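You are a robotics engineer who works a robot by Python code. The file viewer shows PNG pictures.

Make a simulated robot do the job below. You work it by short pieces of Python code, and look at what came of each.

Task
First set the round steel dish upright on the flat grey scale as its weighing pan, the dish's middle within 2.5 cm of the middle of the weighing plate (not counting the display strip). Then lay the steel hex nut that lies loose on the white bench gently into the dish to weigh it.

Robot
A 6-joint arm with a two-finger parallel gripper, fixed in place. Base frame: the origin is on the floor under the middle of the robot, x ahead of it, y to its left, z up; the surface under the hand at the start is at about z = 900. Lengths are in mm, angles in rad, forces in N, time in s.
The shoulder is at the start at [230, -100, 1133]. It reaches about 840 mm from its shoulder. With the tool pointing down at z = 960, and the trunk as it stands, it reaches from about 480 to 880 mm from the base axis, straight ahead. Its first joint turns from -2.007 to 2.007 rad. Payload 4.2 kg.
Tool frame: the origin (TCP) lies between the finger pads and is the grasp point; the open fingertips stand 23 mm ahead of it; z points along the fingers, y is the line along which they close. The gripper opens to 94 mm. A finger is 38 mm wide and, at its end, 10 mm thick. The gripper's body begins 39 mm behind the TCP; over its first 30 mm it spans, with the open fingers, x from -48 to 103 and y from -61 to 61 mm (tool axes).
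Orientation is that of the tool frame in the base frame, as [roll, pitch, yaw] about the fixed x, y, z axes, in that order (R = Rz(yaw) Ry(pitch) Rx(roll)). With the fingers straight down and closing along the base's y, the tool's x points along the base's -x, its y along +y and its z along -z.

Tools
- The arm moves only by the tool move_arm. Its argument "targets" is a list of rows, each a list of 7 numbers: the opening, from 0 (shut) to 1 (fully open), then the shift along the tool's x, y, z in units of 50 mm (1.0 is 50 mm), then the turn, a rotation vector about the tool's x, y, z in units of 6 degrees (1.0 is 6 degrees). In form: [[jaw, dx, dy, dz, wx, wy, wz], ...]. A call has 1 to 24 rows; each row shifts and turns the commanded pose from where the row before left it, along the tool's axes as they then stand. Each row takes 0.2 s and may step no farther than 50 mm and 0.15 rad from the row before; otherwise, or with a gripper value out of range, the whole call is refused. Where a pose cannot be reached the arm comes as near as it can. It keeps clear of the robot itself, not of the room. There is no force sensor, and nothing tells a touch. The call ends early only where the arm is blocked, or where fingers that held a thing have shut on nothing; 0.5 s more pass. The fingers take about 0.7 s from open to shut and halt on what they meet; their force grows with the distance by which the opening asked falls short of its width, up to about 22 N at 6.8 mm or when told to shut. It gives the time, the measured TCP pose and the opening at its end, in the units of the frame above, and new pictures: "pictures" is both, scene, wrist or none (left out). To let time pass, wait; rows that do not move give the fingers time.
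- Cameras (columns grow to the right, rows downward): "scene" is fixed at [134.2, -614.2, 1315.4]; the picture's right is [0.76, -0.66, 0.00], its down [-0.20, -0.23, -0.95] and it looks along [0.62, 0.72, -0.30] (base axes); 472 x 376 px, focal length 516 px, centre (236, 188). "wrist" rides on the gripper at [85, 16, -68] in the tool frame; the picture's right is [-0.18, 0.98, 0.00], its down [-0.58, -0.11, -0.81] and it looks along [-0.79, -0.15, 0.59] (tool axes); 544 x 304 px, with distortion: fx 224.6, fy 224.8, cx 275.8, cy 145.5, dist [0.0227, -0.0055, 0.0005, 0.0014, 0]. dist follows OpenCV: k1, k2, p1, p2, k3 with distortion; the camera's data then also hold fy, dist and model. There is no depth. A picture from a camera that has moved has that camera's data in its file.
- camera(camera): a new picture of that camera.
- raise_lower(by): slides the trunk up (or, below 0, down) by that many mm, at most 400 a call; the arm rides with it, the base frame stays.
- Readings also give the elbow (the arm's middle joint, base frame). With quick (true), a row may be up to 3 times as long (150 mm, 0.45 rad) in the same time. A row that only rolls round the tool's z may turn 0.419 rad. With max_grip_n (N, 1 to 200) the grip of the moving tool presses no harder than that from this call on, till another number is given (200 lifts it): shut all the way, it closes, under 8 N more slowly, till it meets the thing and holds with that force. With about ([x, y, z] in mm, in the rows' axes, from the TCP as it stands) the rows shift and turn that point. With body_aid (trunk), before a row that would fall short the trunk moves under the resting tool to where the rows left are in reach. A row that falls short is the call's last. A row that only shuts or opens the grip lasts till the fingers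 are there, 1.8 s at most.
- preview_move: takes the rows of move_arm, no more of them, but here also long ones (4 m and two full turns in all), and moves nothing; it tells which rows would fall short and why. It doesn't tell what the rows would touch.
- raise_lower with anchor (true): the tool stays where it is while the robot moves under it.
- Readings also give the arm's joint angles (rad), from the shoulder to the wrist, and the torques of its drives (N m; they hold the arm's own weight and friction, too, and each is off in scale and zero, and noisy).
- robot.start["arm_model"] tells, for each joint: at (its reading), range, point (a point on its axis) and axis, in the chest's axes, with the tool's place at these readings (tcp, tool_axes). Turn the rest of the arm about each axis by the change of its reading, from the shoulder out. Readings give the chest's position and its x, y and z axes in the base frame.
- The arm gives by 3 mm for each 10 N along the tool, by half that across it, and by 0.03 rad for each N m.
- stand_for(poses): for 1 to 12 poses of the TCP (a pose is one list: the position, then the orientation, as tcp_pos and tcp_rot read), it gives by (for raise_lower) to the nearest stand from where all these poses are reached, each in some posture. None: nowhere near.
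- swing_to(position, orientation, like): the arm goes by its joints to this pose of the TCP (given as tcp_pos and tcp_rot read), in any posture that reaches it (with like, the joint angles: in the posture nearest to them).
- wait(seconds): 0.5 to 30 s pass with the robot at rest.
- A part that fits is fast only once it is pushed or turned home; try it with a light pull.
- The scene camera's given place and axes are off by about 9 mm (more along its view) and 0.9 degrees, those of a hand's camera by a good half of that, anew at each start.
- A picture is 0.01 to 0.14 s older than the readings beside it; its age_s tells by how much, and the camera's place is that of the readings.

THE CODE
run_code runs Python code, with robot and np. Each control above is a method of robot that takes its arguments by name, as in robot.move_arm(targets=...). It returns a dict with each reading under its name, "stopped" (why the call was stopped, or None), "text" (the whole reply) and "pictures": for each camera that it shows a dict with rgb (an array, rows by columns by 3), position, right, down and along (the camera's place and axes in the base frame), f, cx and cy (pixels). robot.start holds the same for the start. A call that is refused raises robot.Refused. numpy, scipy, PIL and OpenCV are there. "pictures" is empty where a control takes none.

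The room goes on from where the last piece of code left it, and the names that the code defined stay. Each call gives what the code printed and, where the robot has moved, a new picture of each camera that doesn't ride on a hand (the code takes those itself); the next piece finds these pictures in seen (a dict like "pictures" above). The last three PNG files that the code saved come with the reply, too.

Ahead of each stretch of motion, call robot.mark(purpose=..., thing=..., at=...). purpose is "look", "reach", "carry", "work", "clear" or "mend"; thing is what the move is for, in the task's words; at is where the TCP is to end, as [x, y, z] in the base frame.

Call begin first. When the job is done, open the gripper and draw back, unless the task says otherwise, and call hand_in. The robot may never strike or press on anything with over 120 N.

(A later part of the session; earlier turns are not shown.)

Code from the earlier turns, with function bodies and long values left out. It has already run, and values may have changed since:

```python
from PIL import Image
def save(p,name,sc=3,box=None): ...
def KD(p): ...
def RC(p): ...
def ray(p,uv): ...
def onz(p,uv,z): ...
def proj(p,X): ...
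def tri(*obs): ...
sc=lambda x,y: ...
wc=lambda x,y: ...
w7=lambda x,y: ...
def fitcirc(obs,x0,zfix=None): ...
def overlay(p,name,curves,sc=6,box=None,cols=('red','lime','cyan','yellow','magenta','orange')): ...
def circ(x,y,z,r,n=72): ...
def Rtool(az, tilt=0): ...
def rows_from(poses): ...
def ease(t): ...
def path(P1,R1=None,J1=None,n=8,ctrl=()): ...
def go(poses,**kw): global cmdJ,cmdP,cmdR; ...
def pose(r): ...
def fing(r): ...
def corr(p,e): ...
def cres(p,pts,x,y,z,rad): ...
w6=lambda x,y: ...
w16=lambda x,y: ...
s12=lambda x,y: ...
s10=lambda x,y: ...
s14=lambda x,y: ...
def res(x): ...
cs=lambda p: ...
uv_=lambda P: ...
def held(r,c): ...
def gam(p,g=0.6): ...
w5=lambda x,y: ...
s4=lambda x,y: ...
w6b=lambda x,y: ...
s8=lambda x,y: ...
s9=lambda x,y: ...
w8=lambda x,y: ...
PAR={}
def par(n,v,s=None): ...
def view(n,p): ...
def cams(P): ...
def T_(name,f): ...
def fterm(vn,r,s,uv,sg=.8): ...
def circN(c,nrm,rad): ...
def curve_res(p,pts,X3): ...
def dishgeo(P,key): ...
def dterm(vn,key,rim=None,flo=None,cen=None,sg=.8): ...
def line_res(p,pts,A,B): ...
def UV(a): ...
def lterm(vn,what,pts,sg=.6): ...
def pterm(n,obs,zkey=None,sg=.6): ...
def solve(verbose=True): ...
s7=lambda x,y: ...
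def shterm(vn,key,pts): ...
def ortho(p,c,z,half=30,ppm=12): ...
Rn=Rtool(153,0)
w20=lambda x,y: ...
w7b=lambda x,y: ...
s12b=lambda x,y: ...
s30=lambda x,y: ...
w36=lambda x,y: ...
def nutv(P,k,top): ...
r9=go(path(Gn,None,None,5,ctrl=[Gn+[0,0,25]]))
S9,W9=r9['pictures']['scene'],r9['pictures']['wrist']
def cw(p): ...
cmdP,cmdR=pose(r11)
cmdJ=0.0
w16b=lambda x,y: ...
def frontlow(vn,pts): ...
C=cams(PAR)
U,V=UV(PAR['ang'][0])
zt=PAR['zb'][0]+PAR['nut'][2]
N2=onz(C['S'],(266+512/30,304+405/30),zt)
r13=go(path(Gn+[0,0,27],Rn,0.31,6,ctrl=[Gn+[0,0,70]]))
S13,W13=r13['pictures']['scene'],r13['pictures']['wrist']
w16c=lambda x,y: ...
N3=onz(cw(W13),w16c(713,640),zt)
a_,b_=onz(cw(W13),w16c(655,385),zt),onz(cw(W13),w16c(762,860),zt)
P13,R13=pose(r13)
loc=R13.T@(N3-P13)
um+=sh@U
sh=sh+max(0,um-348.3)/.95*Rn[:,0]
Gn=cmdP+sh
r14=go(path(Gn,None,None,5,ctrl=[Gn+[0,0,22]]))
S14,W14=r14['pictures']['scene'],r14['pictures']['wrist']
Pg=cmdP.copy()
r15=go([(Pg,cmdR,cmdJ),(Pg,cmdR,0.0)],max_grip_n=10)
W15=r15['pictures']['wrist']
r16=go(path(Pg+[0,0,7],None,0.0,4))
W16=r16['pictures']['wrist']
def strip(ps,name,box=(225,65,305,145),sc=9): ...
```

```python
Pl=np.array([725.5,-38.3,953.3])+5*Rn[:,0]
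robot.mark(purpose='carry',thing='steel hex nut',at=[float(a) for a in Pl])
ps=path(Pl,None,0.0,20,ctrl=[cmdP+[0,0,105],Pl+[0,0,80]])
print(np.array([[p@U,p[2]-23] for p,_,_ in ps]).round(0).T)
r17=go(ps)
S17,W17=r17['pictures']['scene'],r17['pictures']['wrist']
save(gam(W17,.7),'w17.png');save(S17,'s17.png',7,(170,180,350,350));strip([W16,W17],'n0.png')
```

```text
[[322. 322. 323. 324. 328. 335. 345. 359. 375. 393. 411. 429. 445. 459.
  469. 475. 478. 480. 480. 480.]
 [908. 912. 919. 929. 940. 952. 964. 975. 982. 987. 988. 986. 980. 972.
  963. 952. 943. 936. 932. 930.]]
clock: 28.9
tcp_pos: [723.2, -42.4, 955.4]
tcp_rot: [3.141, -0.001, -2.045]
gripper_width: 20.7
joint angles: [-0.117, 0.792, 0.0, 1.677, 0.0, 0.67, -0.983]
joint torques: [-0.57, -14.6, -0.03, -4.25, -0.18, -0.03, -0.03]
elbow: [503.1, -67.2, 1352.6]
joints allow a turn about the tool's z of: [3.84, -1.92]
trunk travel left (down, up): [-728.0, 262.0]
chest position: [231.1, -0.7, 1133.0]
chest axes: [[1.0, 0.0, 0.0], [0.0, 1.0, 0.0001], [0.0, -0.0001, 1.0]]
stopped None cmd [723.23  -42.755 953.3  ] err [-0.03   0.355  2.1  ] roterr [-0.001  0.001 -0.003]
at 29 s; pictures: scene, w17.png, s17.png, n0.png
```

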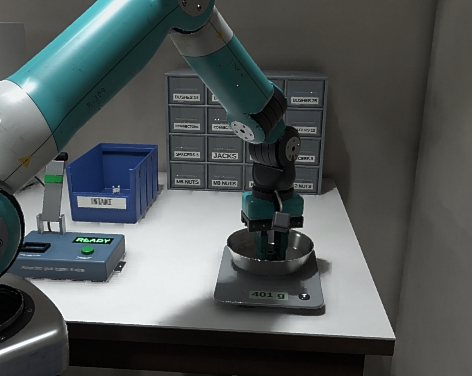

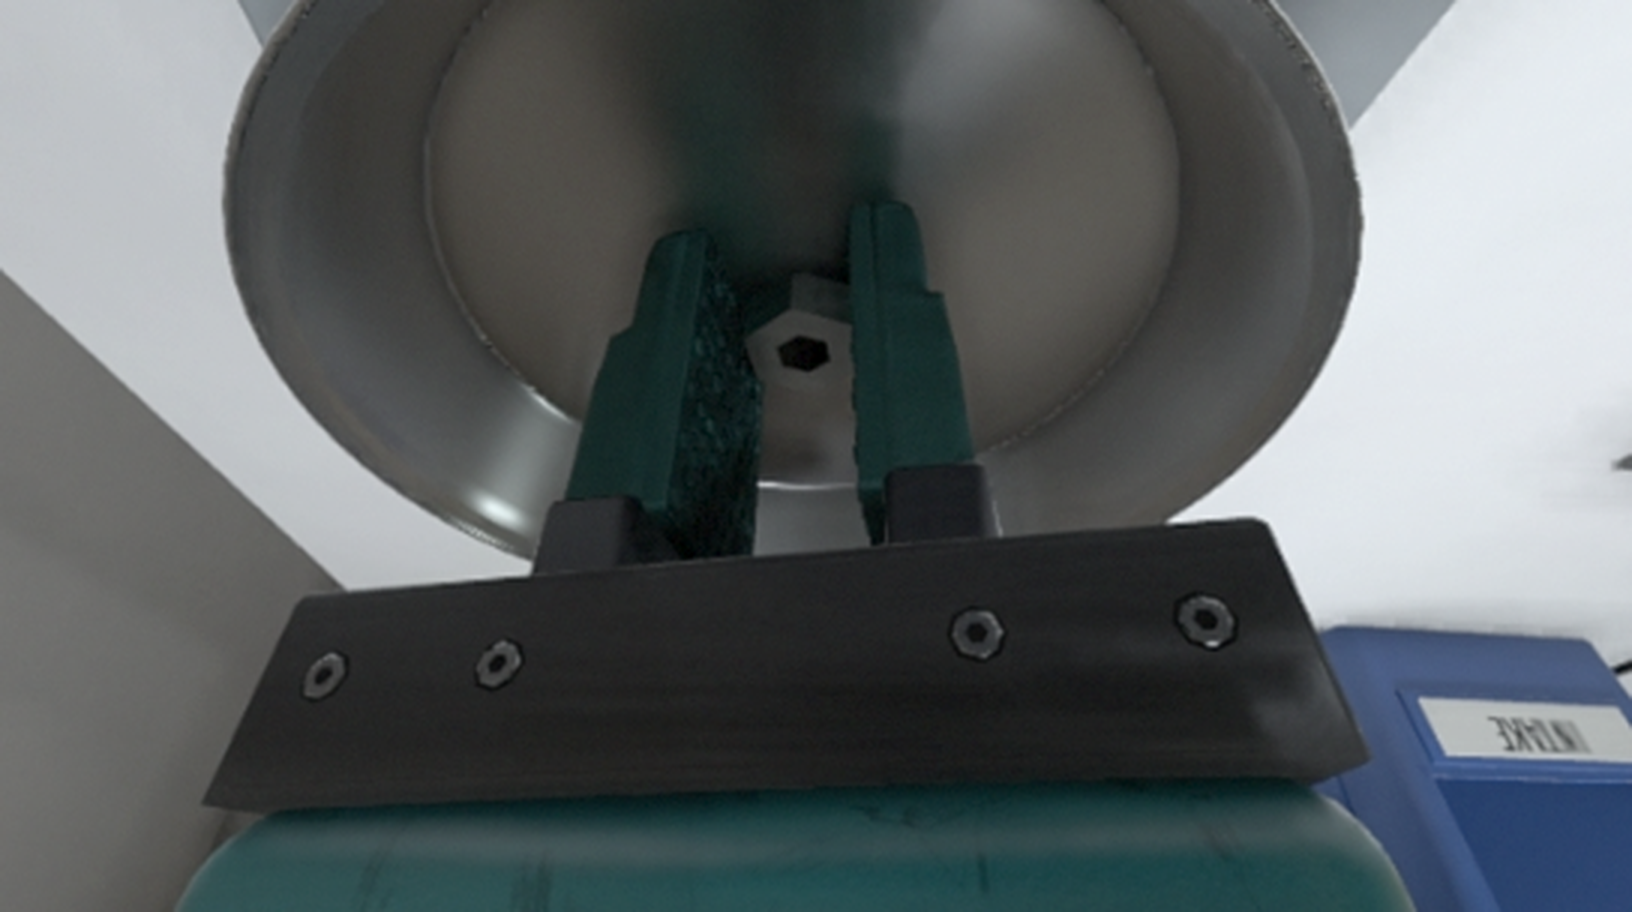

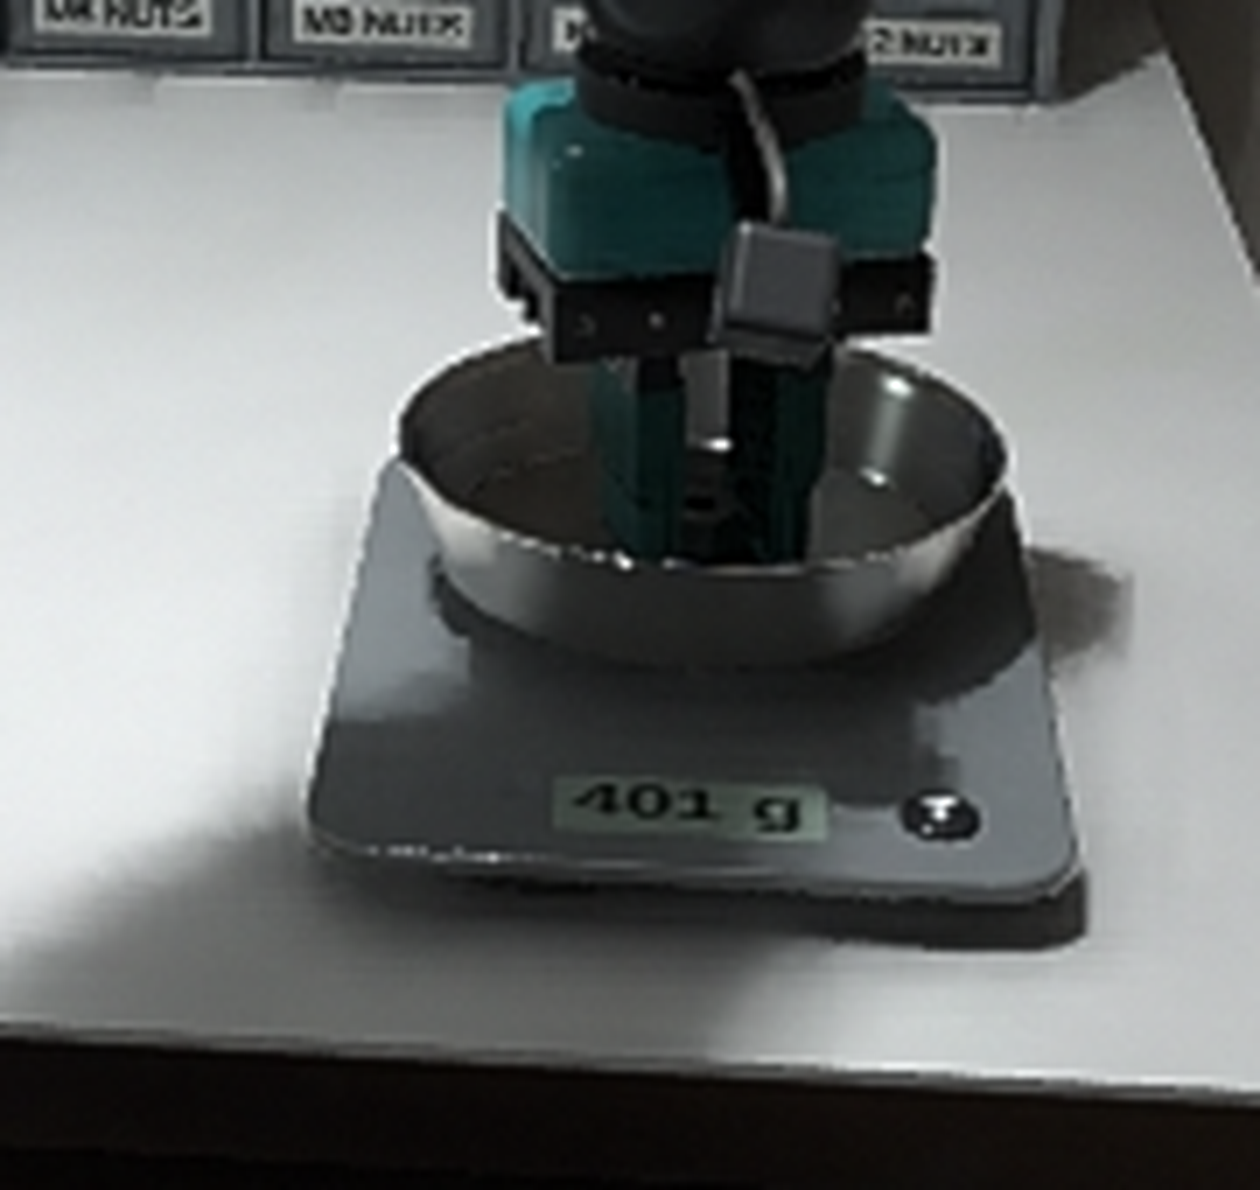

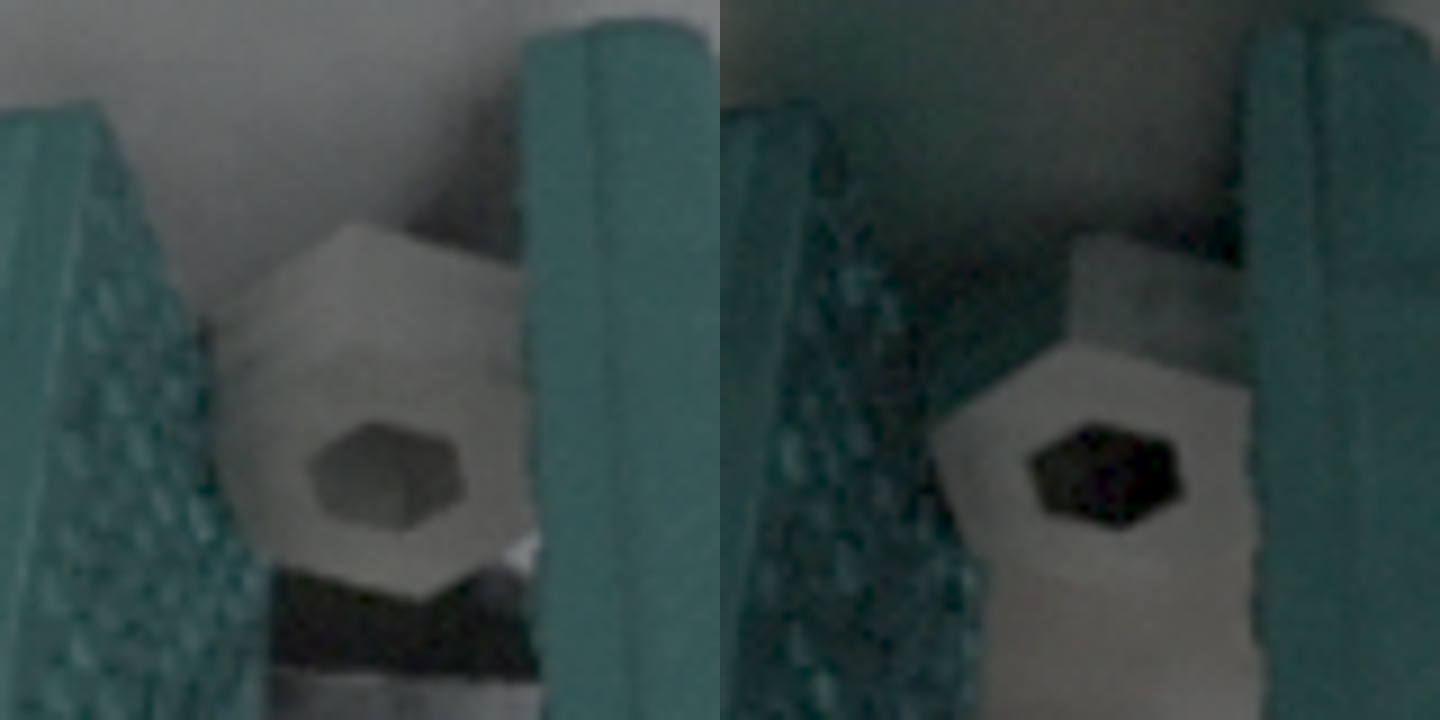

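```python
Pc=cmdP+[0,0,135]
robot.mark(purpose='clear',thing='steel hex nut',at=[float(a) for a in Pc])
P0=cmdP+[0,0,1.5]
ps=[(P0,cmdR,0.36),(P0,cmdR,0.36),(P0,cmdR,0.36)]+[(P0+(Pc-P0)*ease(i/8),cmdR,0.36+0.64*ease(i/8)) for i in range(1,9)]
r18=go(ps)
S18,W18=r18['pictures']['scene'],r18['pictures']['wrist']
save(gam(W18,.7),'w18.png');save(S18,'s18.png',3)
Tm=483*U+PAR['sc'][2:].mean()*V
overlay(dict(C['S'],rgb=S18['rgb']),'s18c.png',[circ(Tm[0],Tm[1],957.8,75)],7,(170,180,350,350));print(Tm,PAR['D7'])
```

```text
clock: 31.6
tcp_pos: [721.5, -41.9, 1090.3]
tcp_rot: [-3.138, 0.003, -2.042]
gripper_width: 92.3
joint angles: [-0.117, 0.562, 0.0, 1.602, 0.0, 0.976, -0.981]
joint torques: [-0.03, -14.02, 0.08, -5.72, 0.0, 0.06, 0.0]
elbow: [446.6, -74.3, 1406.5]
joints allow a turn about the tool's z of: [3.84, -1.92]
trunk travel left (down, up): [-728.0, 262.0]
chest position: [231.2, -0.7, 1132.9]
chest axes: [[1.0, 0.0, -0.0001], [0.0, 1.0, 0.0001], [0.0001, -0.0001, 1.0]]
stopped None cmd [ 723.23   -42.755 1088.3  ] err [-1.73   0.855  2.   ] roterr [ 0.001 -0.005  0.   ]
[723.666 -38.819   0.   ] [725.875 -38.258 927.881   0.009   0.035]
at 32 s; pictures: scene, w18.png, s18.png, s18c.png
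```

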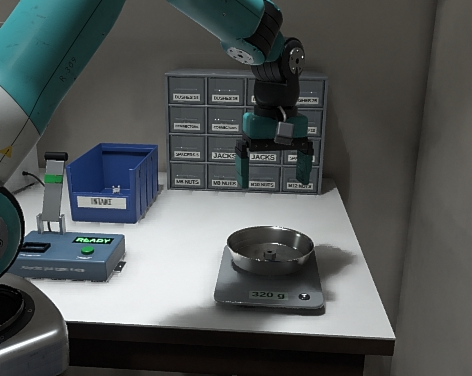

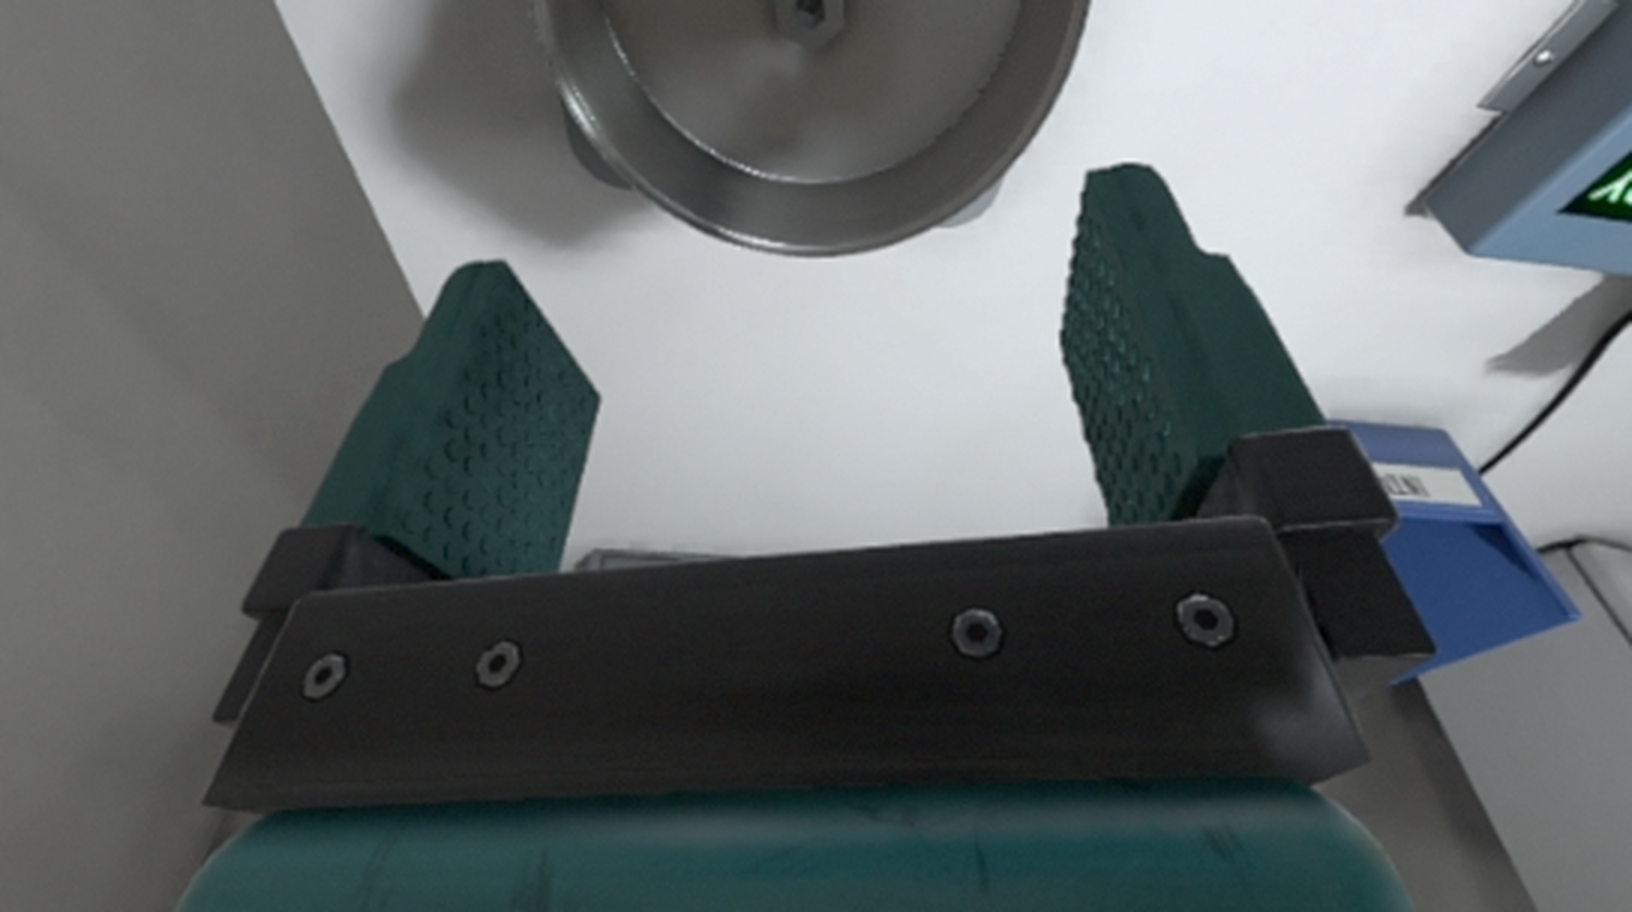

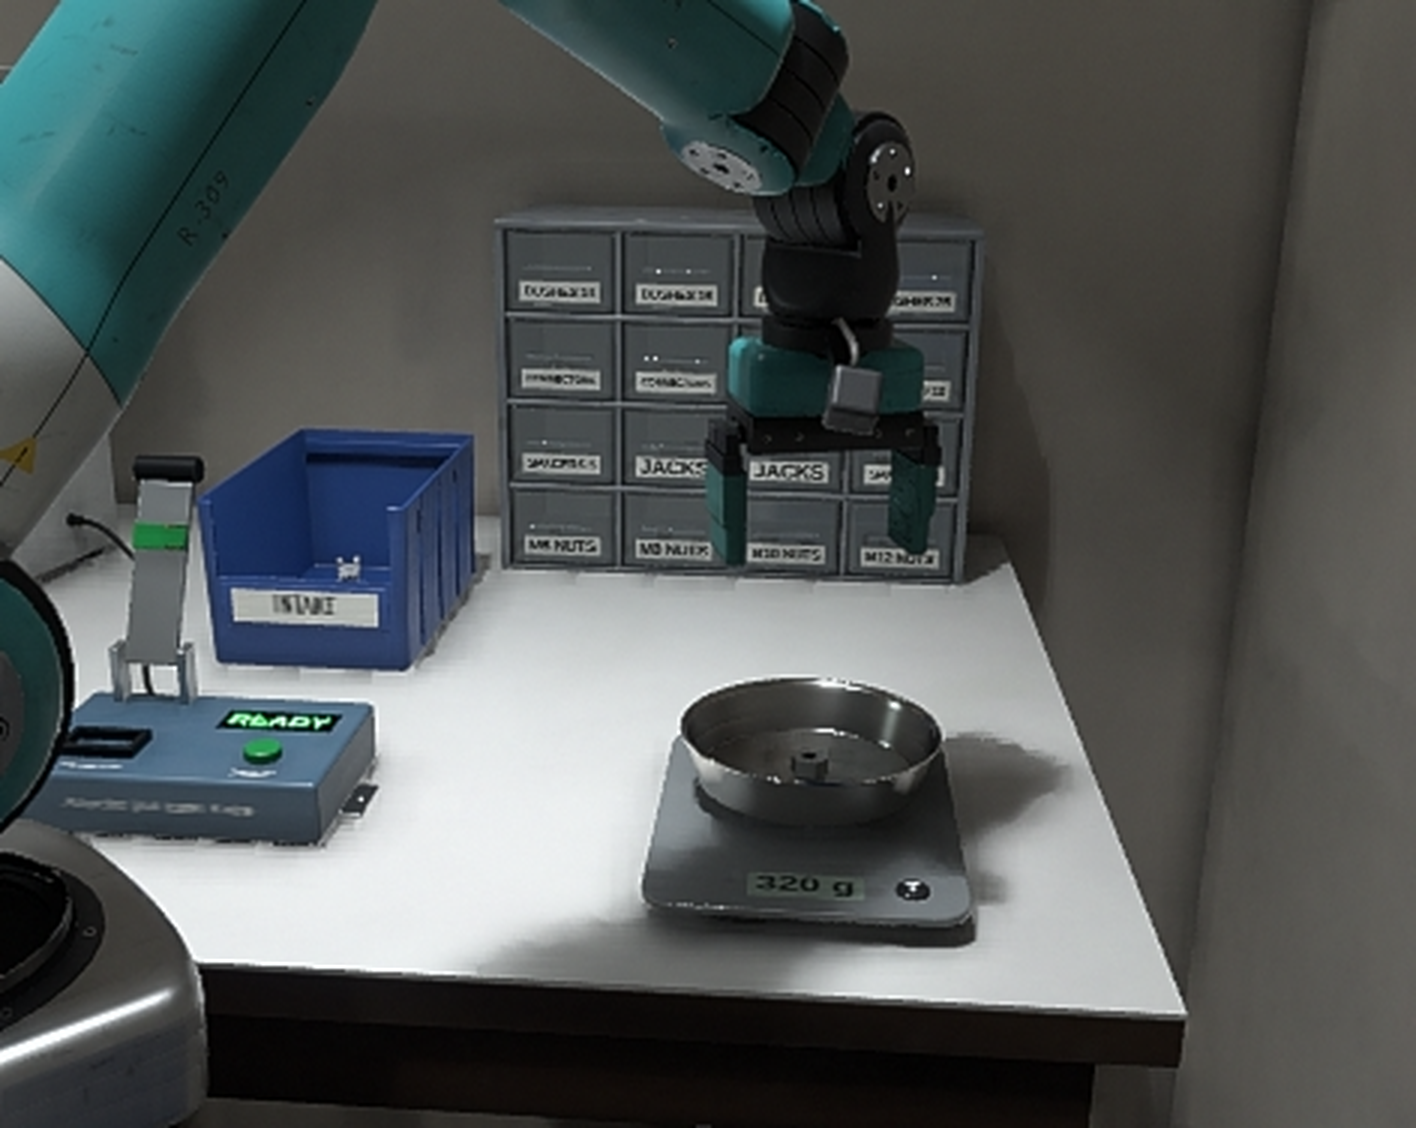

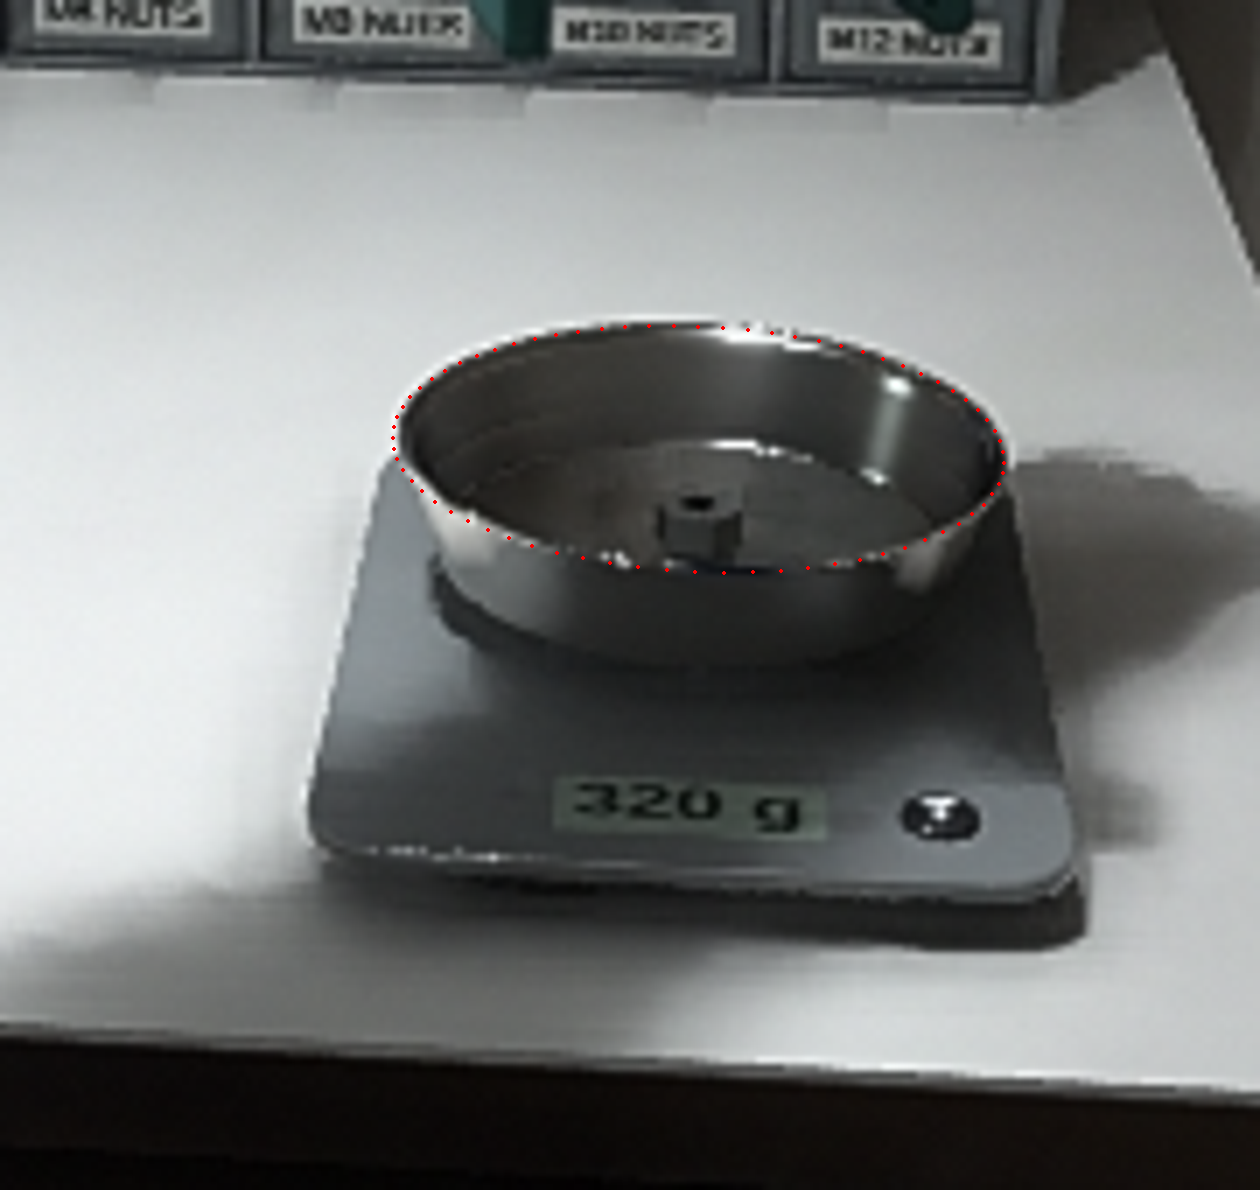

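Request:
hand_in()

```text
Handed in.
```

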